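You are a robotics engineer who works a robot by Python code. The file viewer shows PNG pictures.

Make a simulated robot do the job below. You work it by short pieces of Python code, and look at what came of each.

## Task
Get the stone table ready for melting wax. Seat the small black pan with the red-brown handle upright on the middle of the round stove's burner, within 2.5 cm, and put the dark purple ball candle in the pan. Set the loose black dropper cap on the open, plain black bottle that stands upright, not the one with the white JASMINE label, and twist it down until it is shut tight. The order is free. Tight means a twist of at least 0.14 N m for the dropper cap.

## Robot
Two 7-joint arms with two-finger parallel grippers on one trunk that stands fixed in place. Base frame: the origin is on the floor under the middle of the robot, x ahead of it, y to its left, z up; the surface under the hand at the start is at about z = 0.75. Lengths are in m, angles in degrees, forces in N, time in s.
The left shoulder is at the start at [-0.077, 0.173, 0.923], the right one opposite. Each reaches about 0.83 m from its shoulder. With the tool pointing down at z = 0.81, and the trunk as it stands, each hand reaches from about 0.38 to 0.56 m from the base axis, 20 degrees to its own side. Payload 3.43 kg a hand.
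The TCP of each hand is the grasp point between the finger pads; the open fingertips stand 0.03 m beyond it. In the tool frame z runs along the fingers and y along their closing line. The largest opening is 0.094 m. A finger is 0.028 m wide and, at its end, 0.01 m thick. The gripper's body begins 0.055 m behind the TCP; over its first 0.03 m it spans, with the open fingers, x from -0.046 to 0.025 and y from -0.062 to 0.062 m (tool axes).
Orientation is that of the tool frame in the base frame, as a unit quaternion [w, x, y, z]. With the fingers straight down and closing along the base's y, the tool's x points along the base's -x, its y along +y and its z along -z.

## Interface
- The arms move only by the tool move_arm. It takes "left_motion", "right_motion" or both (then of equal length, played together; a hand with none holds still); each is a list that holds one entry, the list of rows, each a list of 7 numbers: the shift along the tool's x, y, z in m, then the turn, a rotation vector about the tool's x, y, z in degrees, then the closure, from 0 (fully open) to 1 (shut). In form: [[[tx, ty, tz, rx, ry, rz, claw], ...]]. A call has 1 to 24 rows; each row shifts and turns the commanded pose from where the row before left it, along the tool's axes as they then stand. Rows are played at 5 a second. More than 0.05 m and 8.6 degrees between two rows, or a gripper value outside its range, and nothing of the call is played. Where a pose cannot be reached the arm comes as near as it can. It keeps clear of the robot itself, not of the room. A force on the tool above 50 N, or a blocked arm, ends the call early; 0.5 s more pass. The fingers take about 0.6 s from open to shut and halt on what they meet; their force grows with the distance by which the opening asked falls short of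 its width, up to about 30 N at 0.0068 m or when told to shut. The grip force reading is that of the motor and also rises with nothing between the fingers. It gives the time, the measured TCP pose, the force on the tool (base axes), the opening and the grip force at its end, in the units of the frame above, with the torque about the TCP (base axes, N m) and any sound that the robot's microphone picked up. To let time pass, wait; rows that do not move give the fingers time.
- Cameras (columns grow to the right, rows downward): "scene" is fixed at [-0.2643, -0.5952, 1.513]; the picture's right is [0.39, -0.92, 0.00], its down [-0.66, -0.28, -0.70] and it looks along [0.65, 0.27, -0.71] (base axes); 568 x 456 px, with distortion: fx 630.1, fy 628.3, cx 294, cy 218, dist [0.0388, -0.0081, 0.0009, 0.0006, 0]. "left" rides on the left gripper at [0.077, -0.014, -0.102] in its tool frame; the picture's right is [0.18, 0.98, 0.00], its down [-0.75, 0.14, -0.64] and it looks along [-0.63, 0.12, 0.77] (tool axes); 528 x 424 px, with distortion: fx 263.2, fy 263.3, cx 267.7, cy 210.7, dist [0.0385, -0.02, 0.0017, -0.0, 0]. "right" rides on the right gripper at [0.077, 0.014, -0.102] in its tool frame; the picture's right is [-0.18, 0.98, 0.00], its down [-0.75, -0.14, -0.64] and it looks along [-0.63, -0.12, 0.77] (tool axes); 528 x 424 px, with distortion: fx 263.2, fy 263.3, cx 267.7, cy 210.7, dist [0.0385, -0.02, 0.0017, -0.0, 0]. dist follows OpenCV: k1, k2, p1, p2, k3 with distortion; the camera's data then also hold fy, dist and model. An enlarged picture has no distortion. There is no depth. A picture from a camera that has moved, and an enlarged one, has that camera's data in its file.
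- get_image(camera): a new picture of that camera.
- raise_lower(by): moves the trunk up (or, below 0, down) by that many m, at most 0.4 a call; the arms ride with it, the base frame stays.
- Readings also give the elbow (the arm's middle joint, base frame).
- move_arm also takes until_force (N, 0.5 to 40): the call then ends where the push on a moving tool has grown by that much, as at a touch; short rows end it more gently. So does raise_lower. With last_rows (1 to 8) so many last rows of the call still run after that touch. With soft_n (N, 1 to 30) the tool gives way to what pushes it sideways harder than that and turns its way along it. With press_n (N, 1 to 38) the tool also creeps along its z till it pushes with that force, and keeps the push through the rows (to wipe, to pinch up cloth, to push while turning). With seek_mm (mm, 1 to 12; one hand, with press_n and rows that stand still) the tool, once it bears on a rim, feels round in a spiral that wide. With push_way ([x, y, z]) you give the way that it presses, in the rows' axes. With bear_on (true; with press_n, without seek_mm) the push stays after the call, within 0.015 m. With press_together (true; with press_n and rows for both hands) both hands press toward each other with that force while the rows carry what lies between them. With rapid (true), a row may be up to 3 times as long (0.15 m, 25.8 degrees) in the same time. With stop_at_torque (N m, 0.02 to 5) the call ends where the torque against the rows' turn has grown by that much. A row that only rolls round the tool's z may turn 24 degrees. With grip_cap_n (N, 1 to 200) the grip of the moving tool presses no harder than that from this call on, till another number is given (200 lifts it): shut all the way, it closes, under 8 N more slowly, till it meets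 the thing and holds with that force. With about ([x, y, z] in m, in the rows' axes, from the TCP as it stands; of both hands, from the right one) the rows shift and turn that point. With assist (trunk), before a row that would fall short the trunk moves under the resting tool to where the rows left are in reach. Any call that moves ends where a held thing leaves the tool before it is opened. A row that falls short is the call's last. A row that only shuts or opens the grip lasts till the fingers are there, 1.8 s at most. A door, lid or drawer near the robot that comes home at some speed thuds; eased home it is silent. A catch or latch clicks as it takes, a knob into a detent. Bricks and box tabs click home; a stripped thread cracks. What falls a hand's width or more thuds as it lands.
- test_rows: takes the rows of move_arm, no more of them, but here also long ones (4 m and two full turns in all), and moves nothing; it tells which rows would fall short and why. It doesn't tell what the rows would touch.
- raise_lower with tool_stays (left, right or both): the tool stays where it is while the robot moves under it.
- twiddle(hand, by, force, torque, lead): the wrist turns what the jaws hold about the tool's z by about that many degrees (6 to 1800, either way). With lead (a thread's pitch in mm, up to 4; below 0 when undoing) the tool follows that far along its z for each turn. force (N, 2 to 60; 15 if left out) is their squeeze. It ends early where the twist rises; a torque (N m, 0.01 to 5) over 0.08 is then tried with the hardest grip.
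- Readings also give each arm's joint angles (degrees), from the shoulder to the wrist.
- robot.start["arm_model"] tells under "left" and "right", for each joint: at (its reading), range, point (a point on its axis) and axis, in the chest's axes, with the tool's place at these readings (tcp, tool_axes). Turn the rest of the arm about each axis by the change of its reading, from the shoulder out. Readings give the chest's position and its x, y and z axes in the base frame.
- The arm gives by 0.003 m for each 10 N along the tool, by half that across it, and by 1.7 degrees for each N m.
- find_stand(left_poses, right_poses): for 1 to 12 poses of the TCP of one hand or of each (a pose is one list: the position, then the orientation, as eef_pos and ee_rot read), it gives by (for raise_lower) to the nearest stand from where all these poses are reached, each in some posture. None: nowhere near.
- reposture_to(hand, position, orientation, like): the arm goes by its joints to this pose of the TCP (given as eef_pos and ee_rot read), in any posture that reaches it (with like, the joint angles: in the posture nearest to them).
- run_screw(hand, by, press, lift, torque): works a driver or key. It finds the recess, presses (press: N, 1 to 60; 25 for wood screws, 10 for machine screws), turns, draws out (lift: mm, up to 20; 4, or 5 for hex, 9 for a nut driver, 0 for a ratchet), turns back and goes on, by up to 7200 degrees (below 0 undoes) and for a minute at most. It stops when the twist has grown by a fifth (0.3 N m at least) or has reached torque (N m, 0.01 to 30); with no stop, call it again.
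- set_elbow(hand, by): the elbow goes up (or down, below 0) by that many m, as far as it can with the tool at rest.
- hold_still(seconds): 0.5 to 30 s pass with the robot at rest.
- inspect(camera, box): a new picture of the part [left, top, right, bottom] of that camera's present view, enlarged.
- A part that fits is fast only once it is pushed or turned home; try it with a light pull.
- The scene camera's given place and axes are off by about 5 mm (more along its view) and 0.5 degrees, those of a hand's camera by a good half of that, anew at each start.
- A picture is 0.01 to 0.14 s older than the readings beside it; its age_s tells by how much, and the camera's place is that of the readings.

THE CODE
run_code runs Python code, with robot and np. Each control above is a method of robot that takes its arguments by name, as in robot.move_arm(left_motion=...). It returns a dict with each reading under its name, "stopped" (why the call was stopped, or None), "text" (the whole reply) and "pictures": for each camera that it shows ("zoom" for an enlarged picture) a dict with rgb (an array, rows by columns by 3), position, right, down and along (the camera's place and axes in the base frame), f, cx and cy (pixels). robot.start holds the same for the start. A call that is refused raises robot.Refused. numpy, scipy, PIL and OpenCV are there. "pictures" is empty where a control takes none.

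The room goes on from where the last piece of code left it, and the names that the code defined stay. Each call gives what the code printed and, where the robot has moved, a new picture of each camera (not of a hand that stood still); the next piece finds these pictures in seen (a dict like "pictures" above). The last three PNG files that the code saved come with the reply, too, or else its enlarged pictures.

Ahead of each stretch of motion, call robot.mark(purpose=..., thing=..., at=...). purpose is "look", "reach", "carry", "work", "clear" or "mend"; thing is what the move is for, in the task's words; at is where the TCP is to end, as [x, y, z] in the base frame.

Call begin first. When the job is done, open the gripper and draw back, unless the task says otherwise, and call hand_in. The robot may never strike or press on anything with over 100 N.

Request:
begin()

```text
The code runs in /workdir/runs/start0.
time_s: 0.0
left_eef_pos: [0.2925, -0.0515, 1.0732]
left_ee_rot: [0.0, 0.0, 1.0, 0.0]
left_ft_force: [0.0, 0.3, -0.5]
left_torque: [-0.02, 0.0, 0.03]
left_grip_width: 0.0939
left_grasp_force: 0.1
left_joint angles: [-49.0, 24.4, 1.4, 65.7, -21.7, 98.2, 47.0]
left_elbow: [0.0842, 0.1506, 1.2027]
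right_eef_pos: [0.3099, -0.3712, 1.061]
right_ee_rot: [0.0, 0.001, 1.0, 0.0]
right_ft_force: [-0.8, -0.3, 1.0]
right_torque: [0.01, 0.04, -0.02]
right_grip_width: 0.0942
right_grasp_force: 0.0
right_joint angles: [8.4, 2.8, 0.1, 68.1, -18.0, 94.8, -13.9]
right_elbow: [0.0278, -0.2899, 1.2077]
trunk travel left (down, up): [-0.2, 0.135]
chest position: [-0.1058, 0.001, 0.9279]
chest axes: [[0.9831, 0.0002, -0.183], [-0.0002, 1.0, 0.0], [0.183, 0.0, 0.9831]]
at 0 s; pictures: scene, right, left
```

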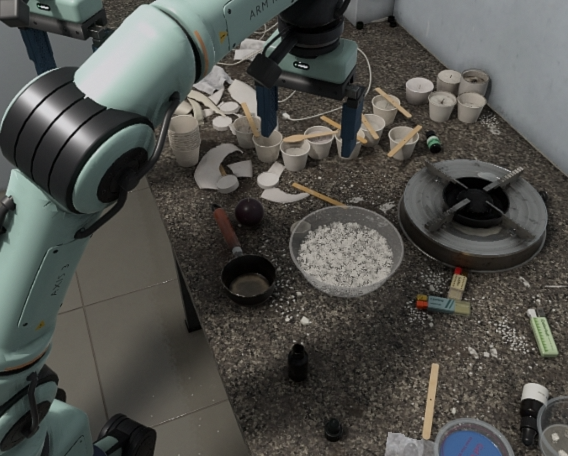

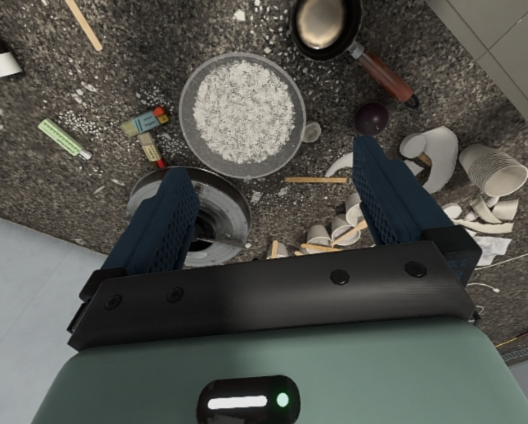

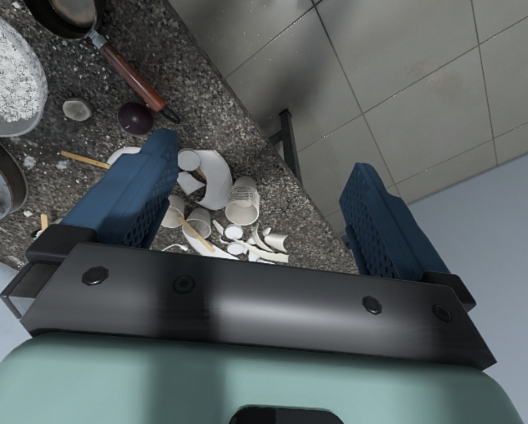

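```python
print(robot.start.keys())
for k,v in robot.start['pictures'].items():
    print(k, {a:(b if a!='rgb' else b.shape) for a,b in v.items()})
print(robot.start['arm_model'])
print(robot.start['text'])
from PIL import Image
for k,v in robot.start['pictures'].items():
    Image.fromarray(v['rgb']).resize((v['rgb'].shape[1]*2,v['rgb'].shape[0]*2),Image.LANCZOS).save(f'{k}0.png')
```

```text
dict_keys(['stopped', 'text', 'time_s', 'left_eef_pos', 'left_ee_rot', 'left_ft_force', 'left_torque', 'left_grip_width', 'left_grasp_force', 'left_joint angles', 'left_elbow', 'right_eef_pos', 'right_ee_rot', 'right_ft_force', 'right_torque', 'right_grip_width', 'right_grasp_force', 'right_joint angles', 'right_elbow', 'trunk travel left (down, up)', 'chest position', 'chest axes', 'pictures', 'arm_model'])
scene {'position': array([-0.2643, -0.5952,  1.513 ]), 'right': array([ 0.3869, -0.9221,  0.    ]), 'down': array([-0.6566, -0.2755, -0.7021]), 'along': array([ 0.6474,  0.2717, -0.7121]), 'f': 630.1, 'cx': 294.0, 'cy': 218.0, 'fy': 628.3, 'dist': array([ 0.0388, -0.0081,  0.0009,  0.0006,  0.    ]), 'model': 'radial', 'age_s': 0.082, 'rgb': (456, 568, 3)}
right {'position': array([ 0.2332, -0.359 ,  1.1618]), 'right': array([1.830e-01, 9.831e-01, 4.000e-04]), 'down': array([ 0.7526, -0.1404,  0.6433]), 'along': array([ 0.6324, -0.1175, -0.7657]), 'f': 263.2, 'cx': 267.7, 'cy': 210.7, 'fy': 263.3, 'dist': array([ 0.0385, -0.02  ,  0.0017, -0.    ,  0.    ]), 'model': 'radial', 'age_s': 0.089, 'rgb': (424, 528, 3)}
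left {'position': array([ 0.2163, -0.065 ,  1.1747]), 'right': array([-0.1857,  0.9826,  0.0018]), 'down': array([0.7533, 0.1412, 0.6423]), 'along': array([ 0.6309,  0.1205, -0.7664]), 'f': 263.2, 'cx': 267.7, 'cy': 210.7, 'fy': 263.3, 'dist': array([ 0.0385, -0.02  ,  0.0017, -0.    ,  0.    ]), 'model': 'radial', 'age_s': 0.075, 'rgb': (424, 528, 3)}
{'left': {'at': [-49.02, 24.38, 1.45, 65.65, -21.68, 98.17, 46.96], 'range': [[-129.0, 129.0], [-84.0, 118.0], [-147.0, 147.0], [2.0, 147.0], [-164.0, 164.0], [-115.0, 115.0], [-172.0, 172.0]], 'point': [[0.03, 0.1192, -0.1485], [0.03, 0.1734, 0.0], [0.0562, 0.1753, 0.0931], [0.1378, 0.1513, 0.3051], [0.1989, 0.0948, 0.3635], [0.3281, -0.0516, 0.4168], [0.3409, -0.0516, 0.348]], 'axis': [[0.0, 0.3429, 0.9394], [0.7549, 0.6161, -0.2249], [-0.2708, -0.0195, -0.9625], [0.7698, 0.596, -0.2287], [-0.6383, 0.7233, -0.2635], [0.7184, 0.6827, 0.1338], [-0.1832, 0.0001, 0.9831]], 'slides': [False, False, False, False, False, False, False], 'tcp': [0.3656, -0.0516, 0.2153], 'tool_axes': [[-0.9831, -0.0002, -0.1832], [-0.0002, 1.0, -0.0001], [0.1832, -0.0001, -0.9831]]}, 'right': {'at': [8.36, 2.8, 0.12, 68.13, -17.97, 94.84, -13.9], 'range': [[-129.0, 129.0], [-84.0, 118.0], [-147.0, 147.0], [2.0, 147.0], [-164.0, 164.0], [-115.0, 115.0], [-172.0, 172.0]], 'point': [[0.03, -0.1192, -0.1485], [0.03, -0.1734, 0.0], [0.0347, -0.2072, 0.0905], [0.0807, -0.2902, 0.2983], [0.1583, -0.3229, 0.3552], [0.3476, -0.3713, 0.4079], [0.3604, -0.3713, 0.3391]], 'axis': [[0.0, 0.3429, -0.9394], [0.1454, 0.9294, 0.3393], [0.0484, -0.3492, 0.9358], [0.1433, 0.9296, 0.3395], [0.9354, -0.2392, 0.2603], [0.236, 0.9707, 0.044], [0.1834, 0.0, -0.9831]], 'slides': [False, False, False, False, False, False, False], 'tcp': [0.3852, -0.3713, 0.2064], 'tool_axes':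 [[-0.9831, -0.0002, -0.1834], [-0.0002, 1.0, 0.0], [0.1834, 0.0, -0.9831]]}}
time_s: 0.0
left_eef_pos: [0.2925, -0.0515, 1.0732]
left_ee_rot: [0.0, 0.0, 1.0, 0.0]
left_ft_force: [0.0, 0.3, -0.5]
left_torque: [-0.02, 0.0, 0.03]
left_grip_width: 0.0939
left_grasp_force: 0.1
left_joint angles: [-49.0, 24.4, 1.4, 65.7, -21.7, 98.2, 47.0]
left_elbow: [0.0842, 0.1506, 1.2027]
right_eef_pos: [0.3099, -0.3712, 1.061]
right_ee_rot: [0.0, 0.001, 1.0, 0.0]
right_ft_force: [-0.8, -0.3, 1.0]
right_torque: [0.01, 0.04, -0.02]
right_grip_width: 0.0942
right_grasp_force: 0.0
right_joint angles: [8.4, 2.8, 0.1, 68.1, -18.0, 94.8, -13.9]
right_elbow: [0.0278, -0.2899, 1.2077]
trunk travel left (down, up): [-0.2, 0.135]
chest position: [-0.1058, 0.001, 0.9279]
chest axes: [[0.9831, 0.0002, -0.183], [-0.0002, 1.0, 0.0], [0.183, 0.0, 0.9831]]
at 0 s; pictures: scene0.png, right0.png, left0.png
```

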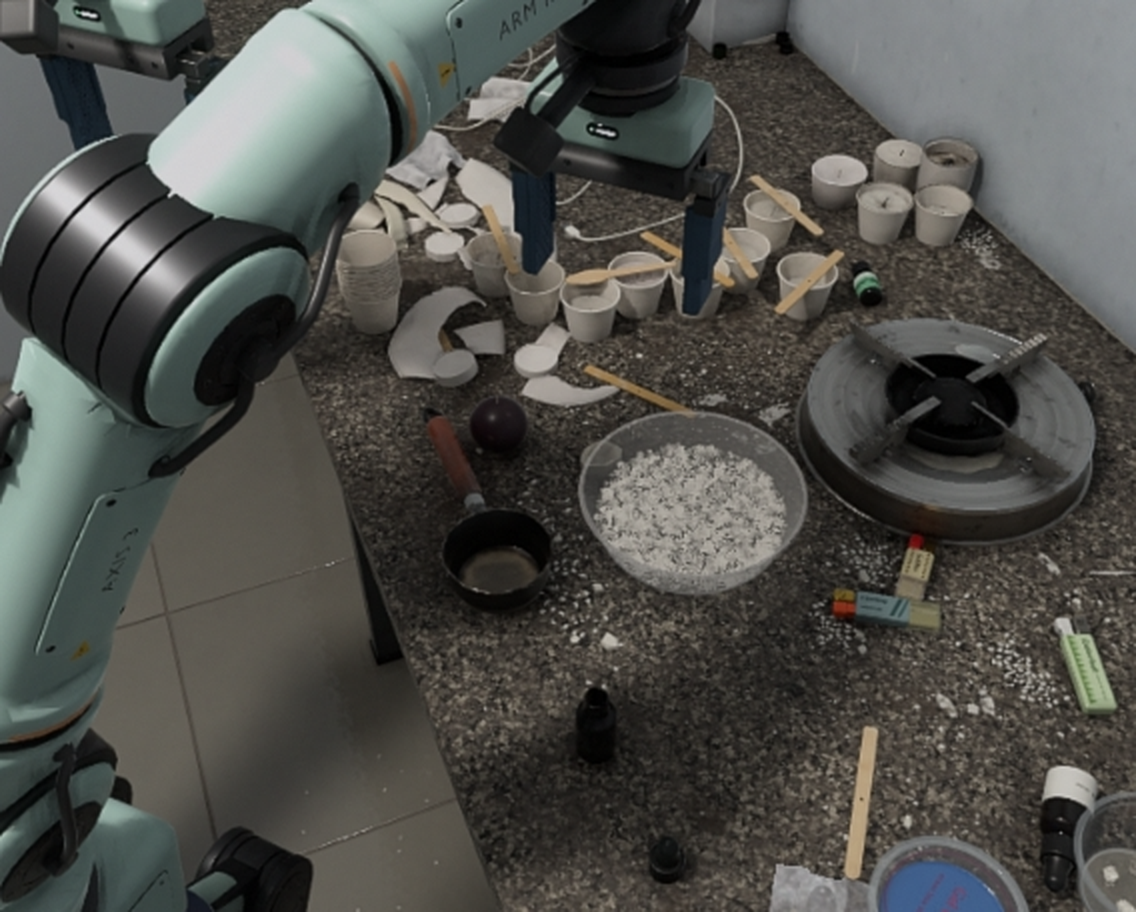

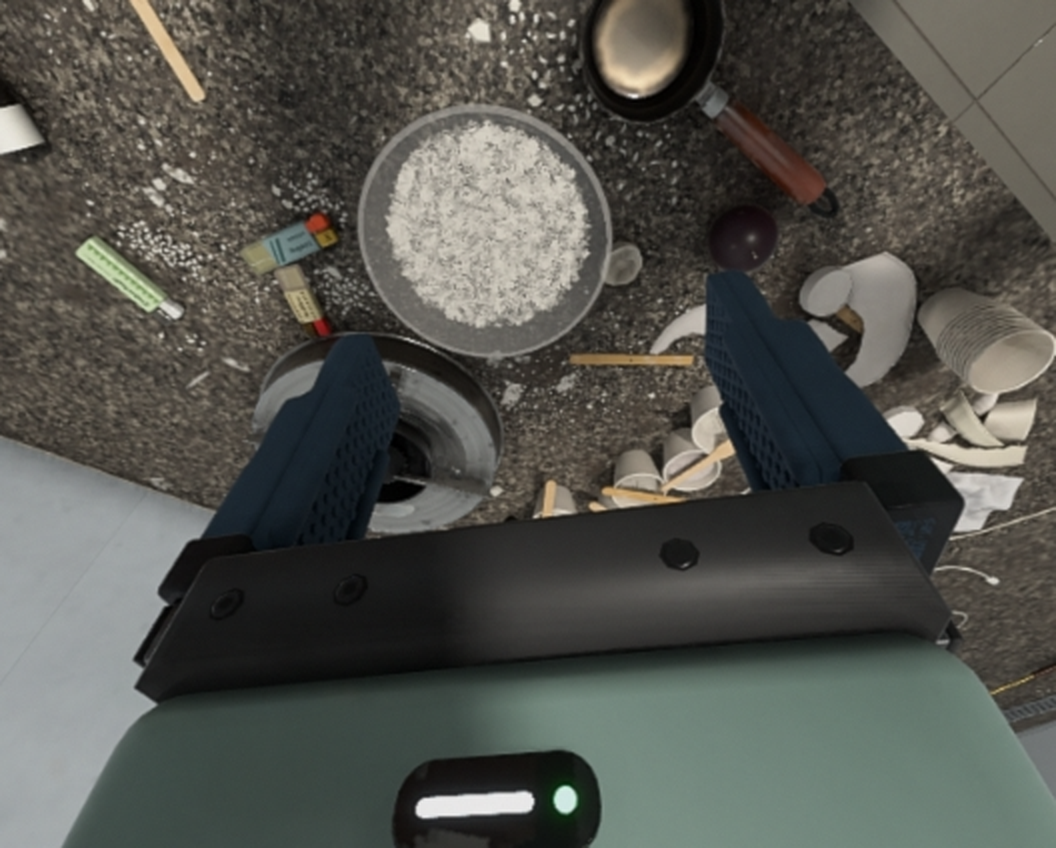

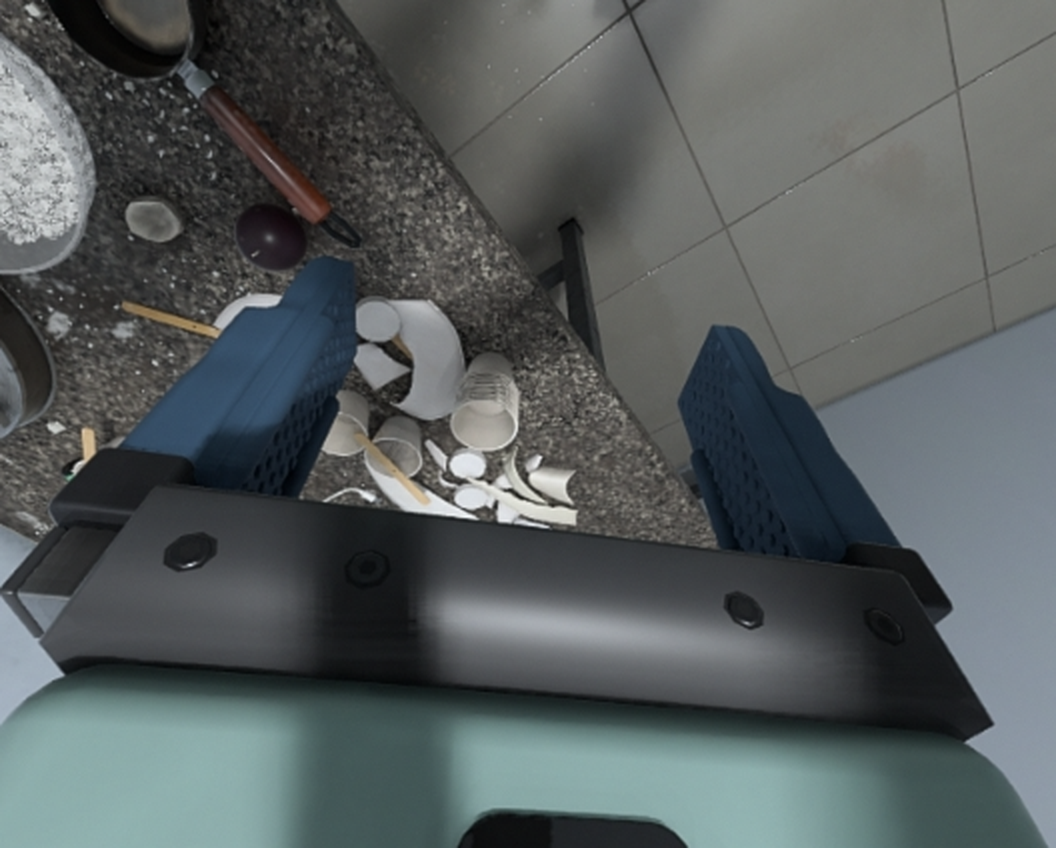

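```python
import cv2
from scipy.spatial.transform import Rotation as R
P0=robot.start['pictures']
def zoom(cam,box,name,gain=1.0,gamma=1.0):
    r=robot.inspect(camera=cam,box=box); p=r['pictures']['zoom']
    im=(255*np.clip(gain*(p['rgb']/255.)**gamma,0,1)).astype(np.uint8)
    Image.fromarray(im).save(name)
    print(name,{a:(b if a!='rgb' else b.shape) for a,b in p.items()})
    return p
zb=zoom('scene',[260,330,375,456],'z_bottle.png',1.1,0.65)
zp=zoom('scene',[185,185,310,315],'z_pan.png',1.0,0.7)
zs=zoom('scene',[390,145,560,285],'z_stove.png',1.0,0.7)
```

```text
z_bottle.png {'position': array([-0.2643, -0.5952,  1.513 ]), 'right': array([ 0.3869, -0.9221,  0.    ]), 'down': array([-0.6566, -0.2755, -0.7021]), 'along': array([ 0.6474,  0.2717, -0.7121]), 'f': 2281.7, 'cx': 199.0, 'cy': -405.8, 'age_s': 0.082, 'rgb': (453, 568, 3)}
z_pan.png {'position': array([-0.2643, -0.5952,  1.513 ]), 'right': array([ 0.3869, -0.9221,  0.    ]), 'down': array([-0.6566, -0.2755, -0.7021]), 'along': array([ 0.6474,  0.2717, -0.7121]), 'f': 2191.9, 'cx': 445.6, 'cy': 115.0, 'age_s': 0.082, 'rgb': (453, 568, 3)}
z_stove.png {'position': array([-0.2643, -0.5952,  1.513 ]), 'right': array([ 0.3869, -0.9221,  0.    ]), 'down': array([-0.6566, -0.2755, -0.7021]), 'along': array([ 0.6474,  0.2717, -0.7121]), 'f': 2035.7, 'cx': -297.4, 'cy': 236.2, 'age_s': 0.082, 'rgb': (453, 568, 3)}
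at 0 s; pictures: z_bottle.png, z_pan.png, z_stove.png
```

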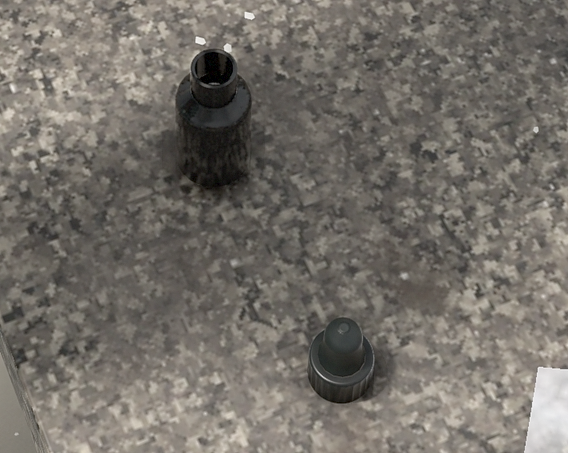

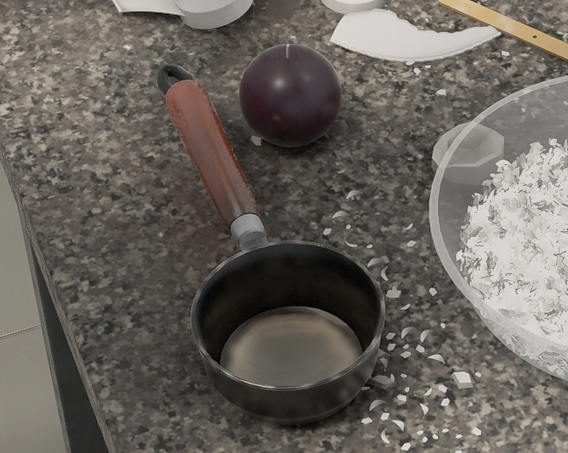

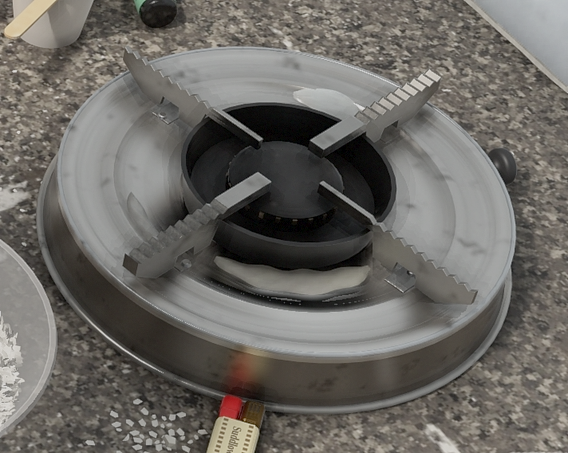

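```python
zr=zoom('right',[280,0,430,145],'z_r_pan.png',1.0,0.7)
zl=zoom('left',[10,0,195,145],'z_l_pan.png',1.0,0.7)
zrs=zoom('right',[115,155,265,275],'z_r_stove.png',1.0,0.7)
```

```text
z_r_pan.png {'position': array([ 0.2332, -0.359 ,  1.1618]), 'right': array([1.830e-01, 9.831e-01, 4.000e-04]), 'down': array([ 0.7526, -0.1404,  0.6433]), 'along': array([ 0.6324, -0.1175, -0.7657]), 'f': 781.9, 'cx': 7.6, 'cy': 618.1, 'age_s': 0.089, 'rgb': (425, 528, 3)}
z_l_pan.png {'position': array([ 0.2163, -0.065 ,  1.1747]), 'right': array([-0.1857,  0.9826,  0.0018]), 'down': array([0.7533, 0.1412, 0.6423]), 'along': array([ 0.6309,  0.1205, -0.7664]), 'f': 755.6, 'cx': 733.5, 'cy': 606.5, 'age_s': 0.075, 'rgb': (425, 528, 3)}
z_r_stove.png {'position': array([ 0.2332, -0.359 ,  1.1618]), 'right': array([1.830e-01, 9.831e-01, 4.000e-04]), 'down': array([ 0.7526, -0.1404,  0.6433]), 'along': array([ 0.6324, -0.1175, -0.7657]), 'f': 934.0, 'cx': 536.8, 'cy': 197.5, 'age_s': 0.089, 'rgb': (425, 528, 3)}
at 0 s; pictures: z_r_pan.png, z_l_pan.png, z_r_stove.png
```

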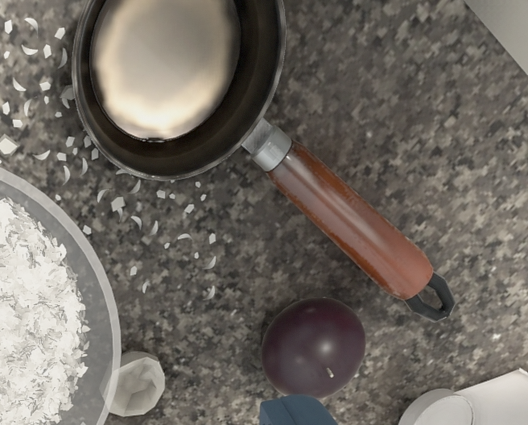

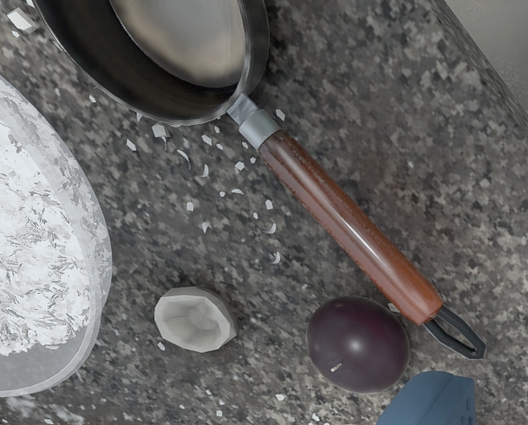

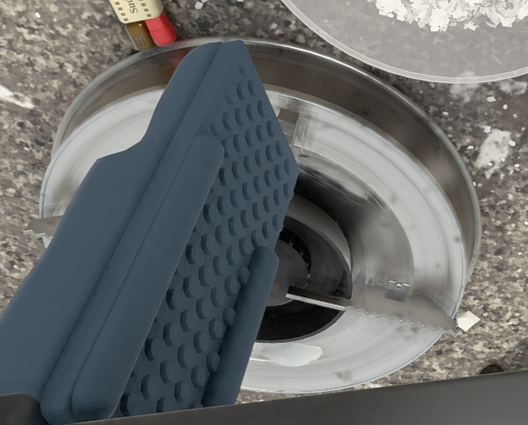

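```python
np.set_printoptions(precision=4,suppress=True,linewidth=150)
def ray(p,u,v):
    f=p['f']; fy=p.get('fy',f)
    if 'dist' in p and p['dist'] is not None:
        K=np.array([[f,0,p['cx']],[0,fy,p['cy']],[0,0,1]])
        x,y=cv2.undistortPoints(np.array([[[u,v]]],float),K,np.array(p['dist'],float))[0,0]
    else: x,y=(u-p['cx'])/f,(v-p['cy'])/fy
    d=x*np.array(p['right'])+y*np.array(p['down'])+np.array(p['along'])
    return np.array(p['position']),d/np.linalg.norm(d)
def proj(p,X):
    X=np.atleast_2d(X)-np.array(p['position'])
    c=np.stack([X@p['right'],X@p['down'],X@p['along']],1)
    f=p['f']; fy=p.get('fy',f)
    K=np.array([[f,0,p['cx']],[0,fy,p['cy']],[0,0,1]])
    d=np.array(p['dist'],float) if 'dist' in p and p['dist'] is not None else np.zeros(5)
    return cv2.projectPoints(c,np.zeros(3),np.zeros(3),K,d)[0][:,0]
def onz(p,u,v,z):
    o,d=ray(p,u,v); return o+d*(z-o[2])/d[2]
def tri(*obs):
    A=np.zeros((3,3));b=np.zeros(3);rs=[]
    for p,u,v in obs:
        o,d=ray(p,u,v);M=np.eye(3)-np.outer(d,d);A+=M;b+=M@o;rs.append((o,M))
    X=np.linalg.solve(A,b)
    return X,np.array([np.linalg.norm(M@(X-o)) for o,M in rs])
print('ball',tri((zp,290.5,95),(zr,313.5,347),(zl,358.5,344.5)))
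print('wick top',tri((zp,287.5,44),(zr,332,377),(zl,332,371)))
print('handle near',tri((zp,245,217),(zr,281,159),(zl,269,139)))
print('handle end',tri((zp,183,88),(zr,417,286),(zl,428,313)))
print('loop end',tri((zp,167,67),(zr,446,316),(zl,482,356)))
print('chip',tri((zp,463,379),(zr,7,145),(zl,22,19)))
s=P0['scene'];r_=P0['right'];l_=P0['left']
print('stick end',tri((s,293.5,184),(r_,346,180)))
print('stick end2',tri((s,435,364),(r_,99.5,49)))
print('stove tip',tri((zs,262,141),(zrs,287,295)))
print('stove outer',tri((zs,124,50),(zrs,457,325)))
for z in (0.75,0.77,0.79):
    print(z,'bottle',onz(zb,214,165,z),'cap',onz(zb,341,378,z))
```

```text
ball (array([ 0.4065, -0.2345,  0.7649]), array([0.0054, 0.0045, 0.0026]))
wick top (array([ 0.4072, -0.2352,  0.7991]), array([0.006 , 0.0048, 0.0026]))
handle near (array([ 0.3132, -0.2569,  0.7788]), array([0.0035, 0.0053, 0.0029]))
handle end (array([ 0.3785, -0.1921,  0.7779]), array([0.0049, 0.0054, 0.0025]))
loop end (array([ 0.4027, -0.1691,  0.7622]), array([0.0053, 0.0052, 0.0025]))
chip (array([ 0.2923, -0.3724,  0.7439]), array([0.0042, 0.0051, 0.0031]))
stick end (array([ 0.557 , -0.2529,  0.7043]), array([0.0033, 0.0033]))
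stick end2 (array([ 0.2537, -0.5948,  0.7383]), array([0.003, 0.003]))
stove tip (array([ 0.5739, -0.5632,  0.7944]), array([0.0056, 0.0056]))
stove outer (array([ 0.6197, -0.4775,  0.7915]), array([0.0045, 0.0045]))
0.75 bottle [ 0.1531 -0.4261  0.75  ] cap [ 0.0926 -0.4994  0.75  ]
0.77 bottle [ 0.1422 -0.4306  0.77  ] cap [ 0.0833 -0.5019  0.77  ]
0.79 bottle [ 0.1313 -0.435   0.79  ] cap [ 0.0739 -0.5044  0.79  ]
at 0 s; pictures: none, as the robot has not moved
```

```python
def ortho(p,x0,x1,y0,y1,z,res=0.001):
    xs=np.arange(x1,x0,-res); ys=np.arange(y1,y0,-res)
    X,Y=np.meshgrid(xs,ys,indexing='ij')
    pts=np.stack([X.ravel(),Y.ravel(),np.full(X.size,z)],1)
    uv=proj(p,pts).reshape(X.shape+(2,)).astype(np.float32)
    return cv2.remap(p['rgb'],uv[...,0],uv[...,1],cv2.INTER_CUBIC)
ims=[ortho(p,0.0,0.75,-0.8,0.05,0.742) for p in (s,r_,l_)]
for n,im in zip('srl',ims):
    im=(255*(im/255.)**0.7).astype(np.uint8).copy()
    for x in np.arange(0,0.76,0.1):
        cv2.line(im,(0,int((0.75-x)*1000)),(850,int((0.75-x)*1000)),(0,255,255),1); cv2.putText(im,f'x{x:.1f}',(2,int((0.75-x)*1000)-2),0,0.4,(255,255,0))
    for y in np.arange(-0.8,0.05,0.1):
        cv2.line(im,(int((0.05-y)*1000),0),(int((0.05-y)*1000),750),(0,255,255),1); cv2.putText(im,f'y{y:.1f}',(int((0.05-y)*1000)+2,12),0,0.4,(255,255,0))
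    Image.fromarray(im).save(f'o_{n}.png')
```

```text
at 0 s; pictures: o_s.png, o_r.png, o_l.png
```

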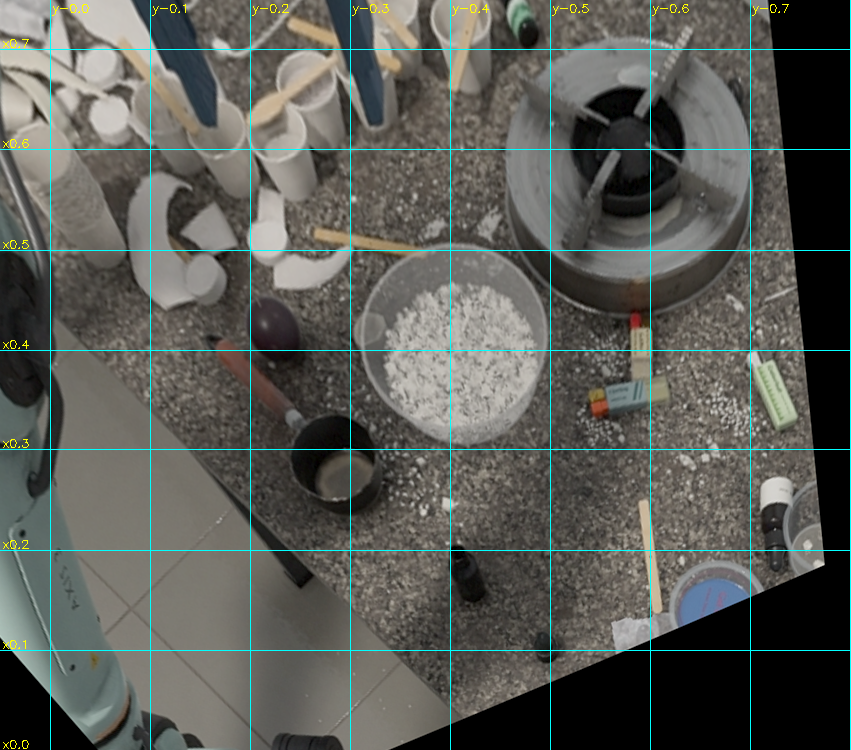

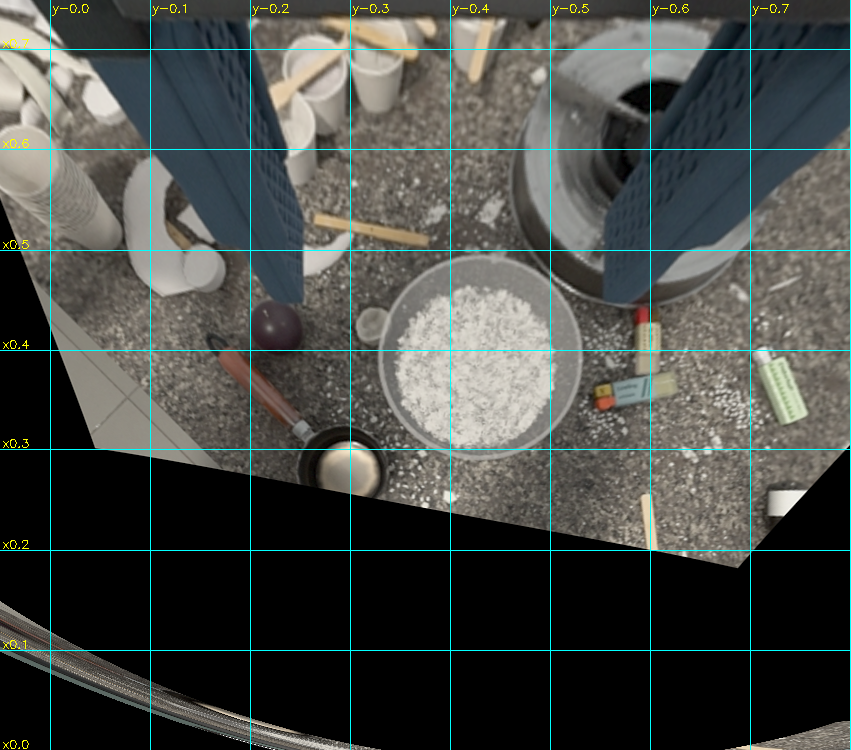

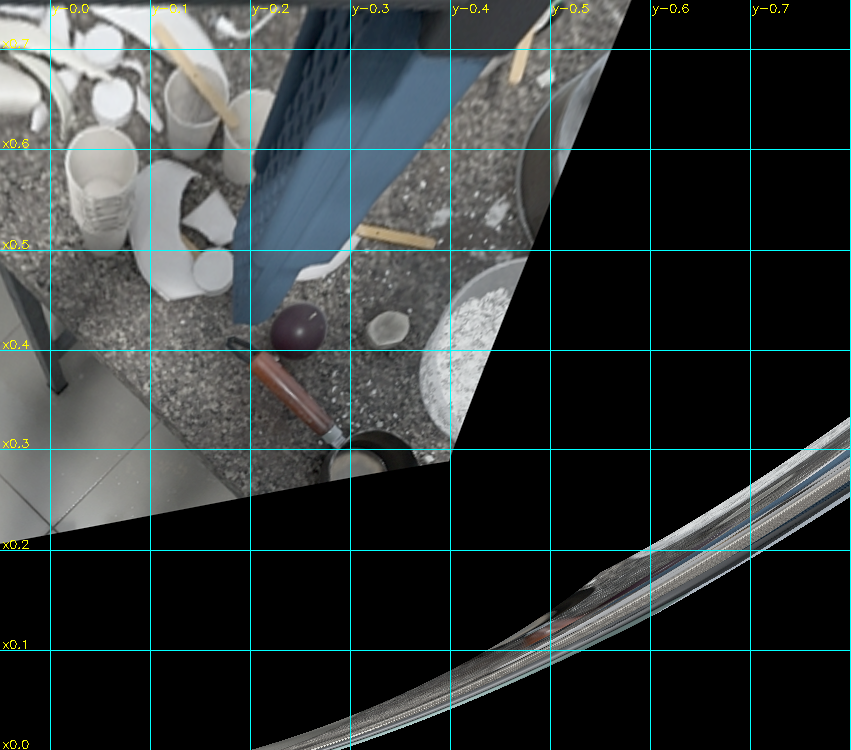

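```python
from scipy.optimize import least_squares
CAL={'scene':np.zeros(6),'left':np.zeros(6),'right':np.zeros(6)}
def cor(p,cam,c=None):
    c=CAL[cam] if c is None else c
    M=np.stack([p['right'],p['down'],p['along']],1)
    U,_,Vt=np.linalg.svd(M); M=U@Vt
    q=dict(p); q['position']=np.array(p['position'])+M@c[:3]
    M2=M@R.from_rotvec(c[3:]).as_matrix()
    q['right'],q['down'],q['along']=M2[:,0],M2[:,1],M2[:,2]
    return q
def rays(p,uv):
    uv=np.asarray(uv,float).reshape(-1,2)
    f=p['f']; fy=p.get('fy',f)
    if 'dist' in p:
        K=np.array([[f,0,p['cx']],[0,fy,p['cy']],[0,0,1]])
        xy=cv2.undistortPoints(uv[:,None],K,np.array(p['dist'],float))[:,0]
    else: xy=(uv-[p['cx'],p['cy']])/[f,fy]
    d=xy[:,:1]*p['right']+xy[:,1:]*p['down']+p['along']
    return np.array(p['position']),d/np.linalg.norm(d,axis=1,keepdims=True)
def onzs(p,uv,z):
    o,d=rays(p,uv); return o+d*((z-o[2])/d[:,2])[:,None]
def ortho2(p,x0,x1,y0,y1,z,res=0.001):
    xs=np.arange(x1,x0,-res); ys=np.arange(y1,y0,-res)
    X,Y=np.meshgrid(xs,ys,indexing='ij')
    pts=np.stack([X.ravel(),Y.ravel(),np.full(X.size,z)],1)
    c=pts-p['position']; zc=c@p['along']
    ok=(zc>0.02)&(np.hypot(c@p['right'],c@p['down'])<1.4*zc)
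    uv=proj(p,pts); uv[~ok]=-100
    uv=uv.reshape(X.shape+(2,)).astype(np.float32)
    h,w=p['rgb'].shape[:2]
    m=(uv[...,0]>2)&(uv[...,0]<w-3)&(uv[...,1]>2)&(uv[...,1]<h-3)
    return cv2.remap(p['rgb'],uv[...,0],uv[...,1],cv2.INTER_CUBIC),m
def match(pa,ca,pb,cb,box=(0.0,0.75,-0.8,0.05),z=0.742,res=0.001,hw=14,sr=16,step=14,th=0.72,blur=1.0):
    qa,qb=cor(pa,ca),cor(pb,cb)
    A,ma=ortho2(qa,*box,z,res); B,mb=ortho2(qb,*box,z,res)
    def prep(I):
        g=cv2.cvtColor(I,cv2.COLOR_RGB2GRAY).astype(np.float32)
        g=np.log(g+20)
        return cv2.GaussianBlur(g,(0,0),blur)-cv2.GaussianBlur(g,(0,0),5)
    a,b=prep(A),prep(B); out=[]
    H,W=a.shape
    for i in range(hw+sr,H-hw-sr,step):
        for j in range(hw+sr,W-hw-sr,step):
            if not ma[i-hw:i+hw+1,j-hw:j+hw+1].all() or not mb[i-hw-sr//2:i+hw+sr//2+1,j-hw-sr//2:j+hw+sr//2+1].all(): continue
            x=box[1]-i*res;y=box[3]-j*res
            if x-y<0.46: continue
            t=a[i-hw:i+hw+1,j-hw:j+hw+1]
            if t.std()<0.03 or np.abs(t).max()>5.5*t.std(): continue
            if np.median(np.abs(t))<0.55*t.std(): continue
            c=cv2.matchTemplate(b[i-hw-sr:i+hw+sr+1,j-hw-sr:j+hw+sr+1],t,cv2.TM_CCOEFF_NORMED)
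            _,mx,_,(u,v)=cv2.minMaxLoc(c)
            if mx<th or u in(0,2*sr) or v in(0,2*sr): continue
            du=0.5*(c[v,u-1]-c[v,u+1])/(c[v,u-1]-2*mx+c[v,u+1]); dv=0.5*(c[v-1,u]-c[v+1,u])/(c[v-1,u]-2*mx+c[v+1,u])
            xb=box[1]-(i+v+dv-sr)*res; yb=box[3]-(j+u+du-sr)*res
            out.append(np.r_[proj(qa,[x,y,z])[0],proj(qb,[xb,yb,z])[0]])
    return (pa,ca,pb,cb,np.array(out).reshape(-1,4))
MS=[match(s,'scene',r_,'right',th=0.6),match(s,'scene',l_,'left',th=0.6),match(r_,'right',l_,'left',th=0.6)]
print([len(m[4]) for m in MS])
ZT=0.745
def fit(MS,extra=None):
    global ZT
    sig=np.r_[[0.004,0.004,0.007],[np.radians(0.4)]*3,([0.002]*3+[np.radians(0.25)]*3)*2]
    def f(x):
        C={'scene':x[:6],'left':x[6:12],'right':x[12:18]}; z=x[18]
        rr=[x[:18]/sig,[(z-0.75)/0.01]]
        for pa,ca,pb,cb,m in MS:
            if len(m)==0: continue
            d=(onzs(cor(pa,ca,C[ca]),m[:,:2],z)-onzs(cor(pb,cb,C[cb]),m[:,2:],z))[:,:2]/0.0006
            n=np.linalg.norm(d,axis=1,keepdims=True)+1e-9
            rr.append((d/n*np.sqrt(np.log1p(n**2))).ravel()*min(1,np.sqrt(60/len(m))))
        if extra: rr.append(extra(C,z))
        return np.concatenate(rr)
    x0=np.r_[CAL['scene'],CAL['left'],CAL['right'],ZT]
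    o=least_squares(f,x0,x_scale=np.r_[sig,0.005])
    x=o.x; CAL['scene'],CAL['left'],CAL['right']=x[:6],x[6:12],x[12:18]; ZT=x[18]
    sd=np.sqrt(np.diag(np.linalg.inv(o.jac.T@o.jac)))
    for k in CAL: print(k,CAL[k][:3]*1000,np.degrees(CAL[k][3:]))
    print('ZT',ZT,sd[18])
    for pa,ca,pb,cb,m in MS:
        if len(m): print(ca,cb,len(m),np.percentile(np.linalg.norm(onzs(cor(pa,ca),m[:,:2],ZT)-onzs(cor(pb,cb),m[:,2:],ZT),axis=1),[50,80])*1000)
fit(MS)
S=lambda p:cor(p,'scene'); Rr=lambda p:cor(p,'right'); L=lambda p:cor(p,'left')
print('ball',tri((S(zp),290.5,95),(Rr(zr),313.5,347),(L(zl),358.5,344.5)))
print('wick top',tri((S(zp),287.5,44),(Rr(zr),332,377),(L(zl),332,371)))
print('handle near',tri((S(zp),245,217),(Rr(zr),281,159),(L(zl),269,139)))
print('handle end',tri((S(zp),183,88),(Rr(zr),417,286),(L(zl),428,313)))
print('loop end',tri((S(zp),167,67),(Rr(zr),446,316),(L(zl),482,356)))
print('chip',tri((S(zp),463,379),(Rr(zr),7,145),(L(zl),22,19)))
print('stove tip',tri((S(zs),262,141),(Rr(zrs),287,295)))
print('stove outer',tri((S(zs),124,50),(Rr(zrs),457,325)))
```

```text
[572, 250, 295]
scene [-0.7782  2.214  -0.2189] [ 0.5897  0.1459 -0.0395]
left [-1.3556 -0.7063  3.7737] [ 0.0418 -0.044  -0.1119]
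right [ 0.6376  1.0106 -3.9989] [ 0.3513 -0.0244 -0.2384]
ZT 0.7502850998456306 0.0030247766277984598
scene right 572 [0.3274 7.817 ]
scene left 250 [0.2777 0.8195]
right left 295 [0.2004 0.7675]
ball (array([ 0.4045, -0.2342,  0.7724]), array([0.0011, 0.0012, 0.0002]))
wick top (array([ 0.4056, -0.2348,  0.8056]), array([0.0006, 0.0007, 0.0002]))
handle near (array([ 0.3125, -0.2565,  0.7858]), array([0.0012, 0.0007, 0.0016]))
handle end (array([ 0.3764, -0.1925,  0.7861]), array([0.0005, 0.001 , 0.0011]))
loop end (array([ 0.3998, -0.17  ,  0.7713]), array([0.0006, 0.0008, 0.0006]))
chip (array([ 0.2923, -0.3711,  0.7501]), array([0.0007, 0.0006, 0.0005]))
stove tip (array([ 0.5721, -0.562 ,  0.8016]), array([0.0006, 0.0006]))
stove outer (array([ 0.6177, -0.4767,  0.7988]), array([0.001, 0.001]))
at 0 s; pictures: none, as the robot has not moved
```

```python
def fitcirc(obs,x0,fixz=None):
    def f(x):
        z=x[2] if fixz is None else fixz
        rr=[]
        for p,uv in obs:
            X=onzs(p,uv,z); rr.append(np.hypot(X[:,0]-x[0],X[:,1]-x[1])-x[3])
        return np.concatenate(rr)
    o=least_squares(f,x0,x_scale=0.01); return o.x,np.abs(o.fun).max()
print('rim',fitcirc([(S(zp),[(191,312),(385,315),(290,240),(290,391),(215,268),(362,268),(220,366),(358,367)]),
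 (Rr(zr),[(73,70),(100,150),(160,180),(230,155),(270,95),(286,30)]),
 (L(zl),[(50,35),(100,90),(180,124),(220,115),(246,60)])],[0.27,-0.3,0.79,0.045]))
print('floor',fitcirc([(S(zp),[(221,355),(290,307),(361,345),(250,318),(335,318)]),
 (Rr(zr),[(91,65),(150,139),(240,35),(215,110),(108,115)]),
 (L(zl),[(112,5),(150,55),(215,87),(240,70)])],[0.27,-0.3,0.755,0.035]))
tips=[onz(S(zs),*uv,0.802) for uv in [(262,140),(315,144),(323,183),(264,176)]]
print(np.array(tips),np.mean(tips,0))
outs=[onz(S(zs),*uv,0.803) for uv in [(126,49),(435,73),(476,290),(131,256)]]
print(np.array(outs),np.mean(outs,0))
print('stove top rim',fitcirc([(S(zs),[(57,170),(517,240),(270,47),(290,359),(120,295),(450,335),(460,130),(110,85)]),
 (Rr(zrs),[(41,200),(100,110),(465,270),(440,180),(380,120),(420,355),(300,390)])],[0.56,-0.56,0.79,0.11]))
print('stove base',fitcirc([(S(zs),[(37,240),(300,413),(100,345),(200,395),(400,400),(480,355),(508,310)])],[0.56,-0.56,0.752,0.11],0.753))
zb1=zoom('scene',[270,335,325,390],'z_b1.png',1.1,0.55)
zc1=zoom('scene',[308,405,358,450],'z_c1.png',1.1,0.55)
zs1=zoom('scene',[420,155,535,245],'z_s1.png',1.0,0.7)
```

```text
rim (array([ 0.271 , -0.2986,  0.7854,  0.0417]), np.float64(0.0017318534196933272))
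floor (array([ 0.2704, -0.2984,  0.7531,  0.0313]), np.float64(0.0019301332382625352))
[[ 0.5716 -0.5618  0.802 ]
 [ 0.5792 -0.5878  0.802 ]
 [ 0.5511 -0.5971  0.802 ]
 [ 0.5447 -0.5684  0.802 ]] [ 0.5616 -0.5788  0.802 ]
[[ 0.6153 -0.4783  0.803 ]
 [ 0.6601 -0.6366  0.803 ]
 [ 0.503  -0.6791  0.803 ]
 [ 0.4611 -0.5201  0.803 ]] [ 0.5599 -0.5785  0.803 ]
stove top rim (array([ 0.5614, -0.5786,  0.779 ,  0.1183]), np.float64(0.003541873829355724))
stove base (array([ 0.5553, -0.5772,  0.752 ,  0.1237]), np.float64(0.0026124930608549257))
z_b1.png {'position': array([-0.2643, -0.5952,  1.513 ]), 'right': array([ 0.3869, -0.9221,  0.    ]), 'down': array([-0.6566, -0.2755, -0.7021]), 'along': array([ 0.6474,  0.2717, -0.7121]), 'f': 5206.2, 'cx': 255.1, 'cy': -967.4, 'age_s': 0.082, 'rgb': (453, 568, 3)}
z_c1.png {'position': array([-0.2643, -0.5952,  1.513 ]), 'right': array([ 0.3869, -0.9221,  0.    ]), 'down': array([-0.6566, -0.2755, -0.7021]), 'along': array([ 0.6474,  0.2717, -0.7121]), 'f': 6402.4, 'cx': -110.0, 'cy': -1897.1, 'age_s': 0.082, 'rgb': (453, 568, 3)}
z_s1.png {'position': array([-0.2643, -0.5952,  1.513 ]), 'right': array([ 0.3869, -0.9221,  0.    ]), 'down': array([-0.6566, -0.2755, -0.7021]), 'along': array([ 0.6474,  0.2717, -0.7121]), 'f': 3145.1, 'cx': -627.6, 'cy': 316.4, 'age_s': 0.082, 'rgb': (453, 568, 3)}
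at 0 s; pictures: z_b1.png, z_c1.png, z_s1.png
```

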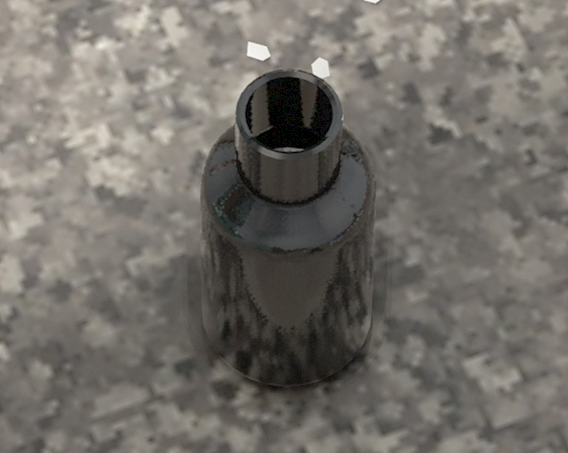

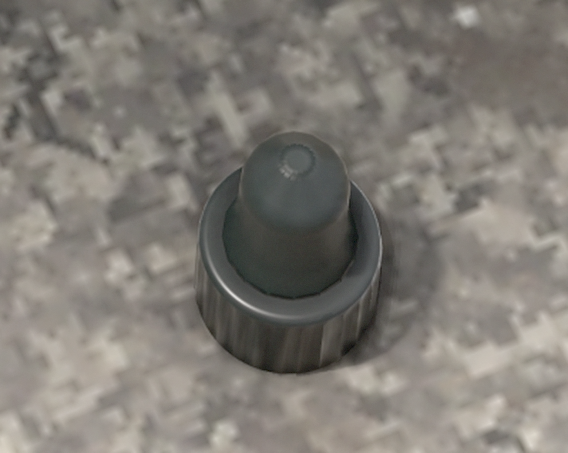

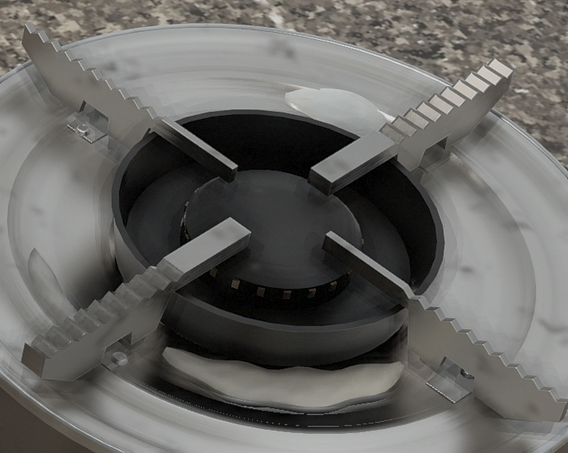

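```python
def onaxis(p,u,v,xy):
    o,d=ray(p,u,v); t=np.dot(np.array(xy)-o[:2],d[:2])/np.dot(d[:2],d[:2]); X=o+t*d
    return X[2],np.linalg.norm(X[:2]-xy)
q=S(zb1)
b=fitcirc([(q,[(289,386),(230,365),(347,365),(208,335),(368,335),(260,381),(318,381)])],[0.15,-0.42,0.75,0.014],0.7505);print('bottle base',b)
bx=b[0][:2]
print('neck top',onaxis(q,289,113,bx),'neck base',onaxis(q,288,161,bx),'shoulder',onaxis(q,288,180,bx))
zt=onaxis(q,289,113,bx)[0]
print(fitcirc([(q,[(235,113),(343,113),(289,68),(289,159)])],[0.15,-0.42,0.8,0.01],zt))
print(fitcirc([(q,[(200,185),(376,185),(288,253),(230,238),(345,238)])],[0.15,-0.42,0.8,0.01],0.795))
q=S(zc1)
c=fitcirc([(q,[(285,374),(196,295),(375,310),(220,345),(345,355),(250,367),(315,369)])],[0.09,-0.5,0.75,0.012],0.7505);print('cap base',c)
cx_=c[0][:2]
print('collar top',onaxis(q,290,243,cx_),'bulb top',onaxis(q,297,159,cx_))
print(fitcirc([(q,[(197,240),(383,245),(288,325),(225,302),(355,303)])],[0.09,-0.5,0.76,0.012],0.763))
print('bulb dia',(351-241)/6402*0.82)
AM=robot.start['arm_model']
st=robot.start
def chest(r): return np.array(r['chest position']),np.array(r['chest axes']).T
def fk(hand,qd,ch,full=False):
    m=AM[hand]; Rm=np.eye(3); t=np.zeros(3); pts=[];axs=[]
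    for i in range(7):
        a=np.array(m['axis'][i]);a=a/np.linalg.norm(a);p=np.array(m['point'][i])
        pts.append(Rm@p+t);axs.append(Rm@a)
        Ri=R.from_rotvec(a*np.radians(qd[i]-m['at'][i])).as_matrix()
        t=t+Rm@(p-Ri@p); Rm=Rm@Ri
    P=Rm@np.array(m['tcp'])+t; Rt=Rm@np.array(m['tool_axes']).T
    c,C=ch
    if full: return C@P+c,C@Rt,np.array(pts)@C.T+c
    return C@P+c,C@Rt
ch=chest(st)
for h in('left','right'): print(fk(h,st[h+'_joint angles'],ch,True))
def quat(M):
    x,y,z,w=R.from_matrix(M).as_quat(); return [float(w),float(x),float(y),float(z)]
def mat(q): return R.from_quat([q[1],q[2],q[3],q[0]]).as_matrix()
R0=mat([0,0,1,0])
def Rz(a): return R.from_euler('z',a,degrees=True).as_matrix()
def Ry(a): return R.from_euler('y',a,degrees=True).as_matrix()
def Rx(a): return R.from_euler('x',a,degrees=True).as_matrix()
def ori(yaw,pitch=0,roll=0): return Rz(yaw)@Ry(-pitch)@Rx(roll)@R0
for name,p,M in [('stove down',[0.56,-0.58,0.84],ori(-30)),('handle down',[0.48,-0.53,0.84],ori(-30)),('handle 15',[0.48,-0.53,0.84],ori(-30,15)),('handle 30',[0.48,-0.53,0.84],ori(-30,30)),('stove 45',[0.56,-0.58,0.84],ori(-30,45))]:
    print(name,robot.find_stand(right_poses=[list(p)+quat(M)])['text'])
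```

```text
bottle base (array([ 0.1651, -0.4227,  0.7758,  0.014 ]), np.float64(6.291456568087439e-05))
neck top (np.float64(0.8089007386677475), np.float64(0.0002328287599763269)) neck base (np.float64(0.7952381990407612), np.float64(0.00029937501117665796)) shoulder (np.float64(0.7897431219211223), np.float64(0.000262420939477551))
(array([ 0.165 , -0.4224,  0.8002,  0.0085]), np.float64(4.8037142464808086e-05))
(array([ 0.1623, -0.4234,  0.8   ,  0.0142]), np.float64(0.0003133032348184919))
cap base (array([ 0.1015, -0.4971,  0.75  ,  0.0114]), np.float64(0.00018156568563930733))
collar top (np.float64(0.7622115500286859), np.float64(3.060346091146275e-05)) bulb top (np.float64(0.7837855096631696), np.float64(0.00011548520015903894))
(array([ 0.1017, -0.4969,  0.7671,  0.0116]), np.float64(0.00024397908705752445))
bulb dia 0.014089347079037801
(array([ 0.2932, -0.0501,  1.0721]), array([[-1.    , -0.0018, -0.0008],
       [-0.0018,  1.    ,  0.0019],
       [ 0.0008,  0.0019, -1.    ]]), array([[-0.1035,  0.1202,  0.7764],
       [-0.0763,  0.1744,  0.9224],
       [-0.0335,  0.1763,  1.0091],
       [ 0.0856,  0.1523,  1.2026],
       [ 0.1564,  0.0958,  1.2486],
       [ 0.2934, -0.0505,  1.2771],
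       [ 0.2933, -0.0504,  1.2071]]))
(array([ 0.3108, -0.3708,  1.0604]), array([[-1.    ,  0.0008,  0.0011],
       [ 0.0008,  1.    , -0.0009],
       [-0.0011, -0.0009, -1.    ]]), array([[-0.1035, -0.1182,  0.7764],
       [-0.0763, -0.1724,  0.9224],
       [-0.0551, -0.2062,  1.0105],
       [ 0.0282, -0.2892,  1.2064],
       [ 0.1148, -0.322 ,  1.2481],
       [ 0.3105, -0.3706,  1.2653],
       [ 0.3106, -0.3706,  1.1954]]))
stove down by: None
handle down by: None
handle 15 by: 0.1
handle 30 by: 0.1
stove 45 by: 0.1
at 0 s; pictures: scene
```

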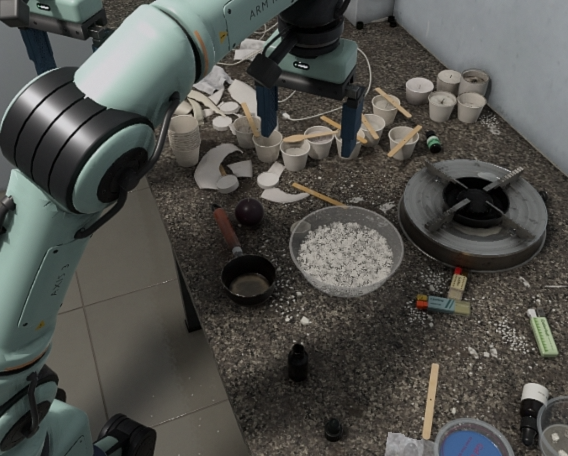

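```python
zh=robot.inspect(camera='scene',box=[215,0,400,165])['pictures']['zoom']
im=cv2.resize((255*(zh['rgb']/255.)**0.7).astype(np.uint8),None,fx=2,fy=2,interpolation=cv2.INTER_CUBIC)
Image.fromarray(im).save('hand_raw.png')
def drawbox(im,p,P,M,lo,hi,col,k=2):
    c=np.array([[x,y,z] for x in(lo[0],hi[0]) for y in(lo[1],hi[1]) for z in(lo[2],hi[2])])
    uv=(proj(p,c@M.T+P)+0.5)*k-0.5
    for i in range(8):
        for j in range(i):
            if bin(i^j).count('1')==1: cv2.line(im,tuple(np.round(uv[i]).astype(int)),tuple(np.round(uv[j]).astype(int)),col,1,cv2.LINE_AA)
P=np.array(st['right_eef_pos']);M=mat(st['right_ee_rot'])
drawbox(im,S(zh),P,M,(-0.046,-0.062,-0.085),(0.025,0.062,-0.055),(255,255,0))
drawbox(im,S(zh),P,M,(-0.014,0.047,-0.03),(0.014,0.057,0.03),(255,0,0))
drawbox(im,S(zh),P,M,(-0.014,-0.057,-0.03),(0.014,-0.047,0.03),(255,0,0))
drawbox(im,S(zh),P,M,(0.076,0.013,-0.103),(0.078,0.015,-0.101),(0,255,0))
Image.fromarray(im).save('hand.png')
zh2=zoom('scene',[0,0,125,100],'hand_l.png',1,0.7)
```

```text
hand_l.png {'position': array([-0.2643, -0.5952,  1.513 ]), 'right': array([ 0.3869, -0.9221,  0.    ]), 'down': array([-0.6566, -0.2755, -0.7021]), 'along': array([ 0.6474,  0.2717, -0.7121]), 'f': 2856.8, 'cx': 1326.1, 'cy': 985.8, 'age_s': 0.082, 'rgb': (453, 568, 3)}
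at 0 s; pictures: hand_raw.png, hand.png, hand_l.png
```

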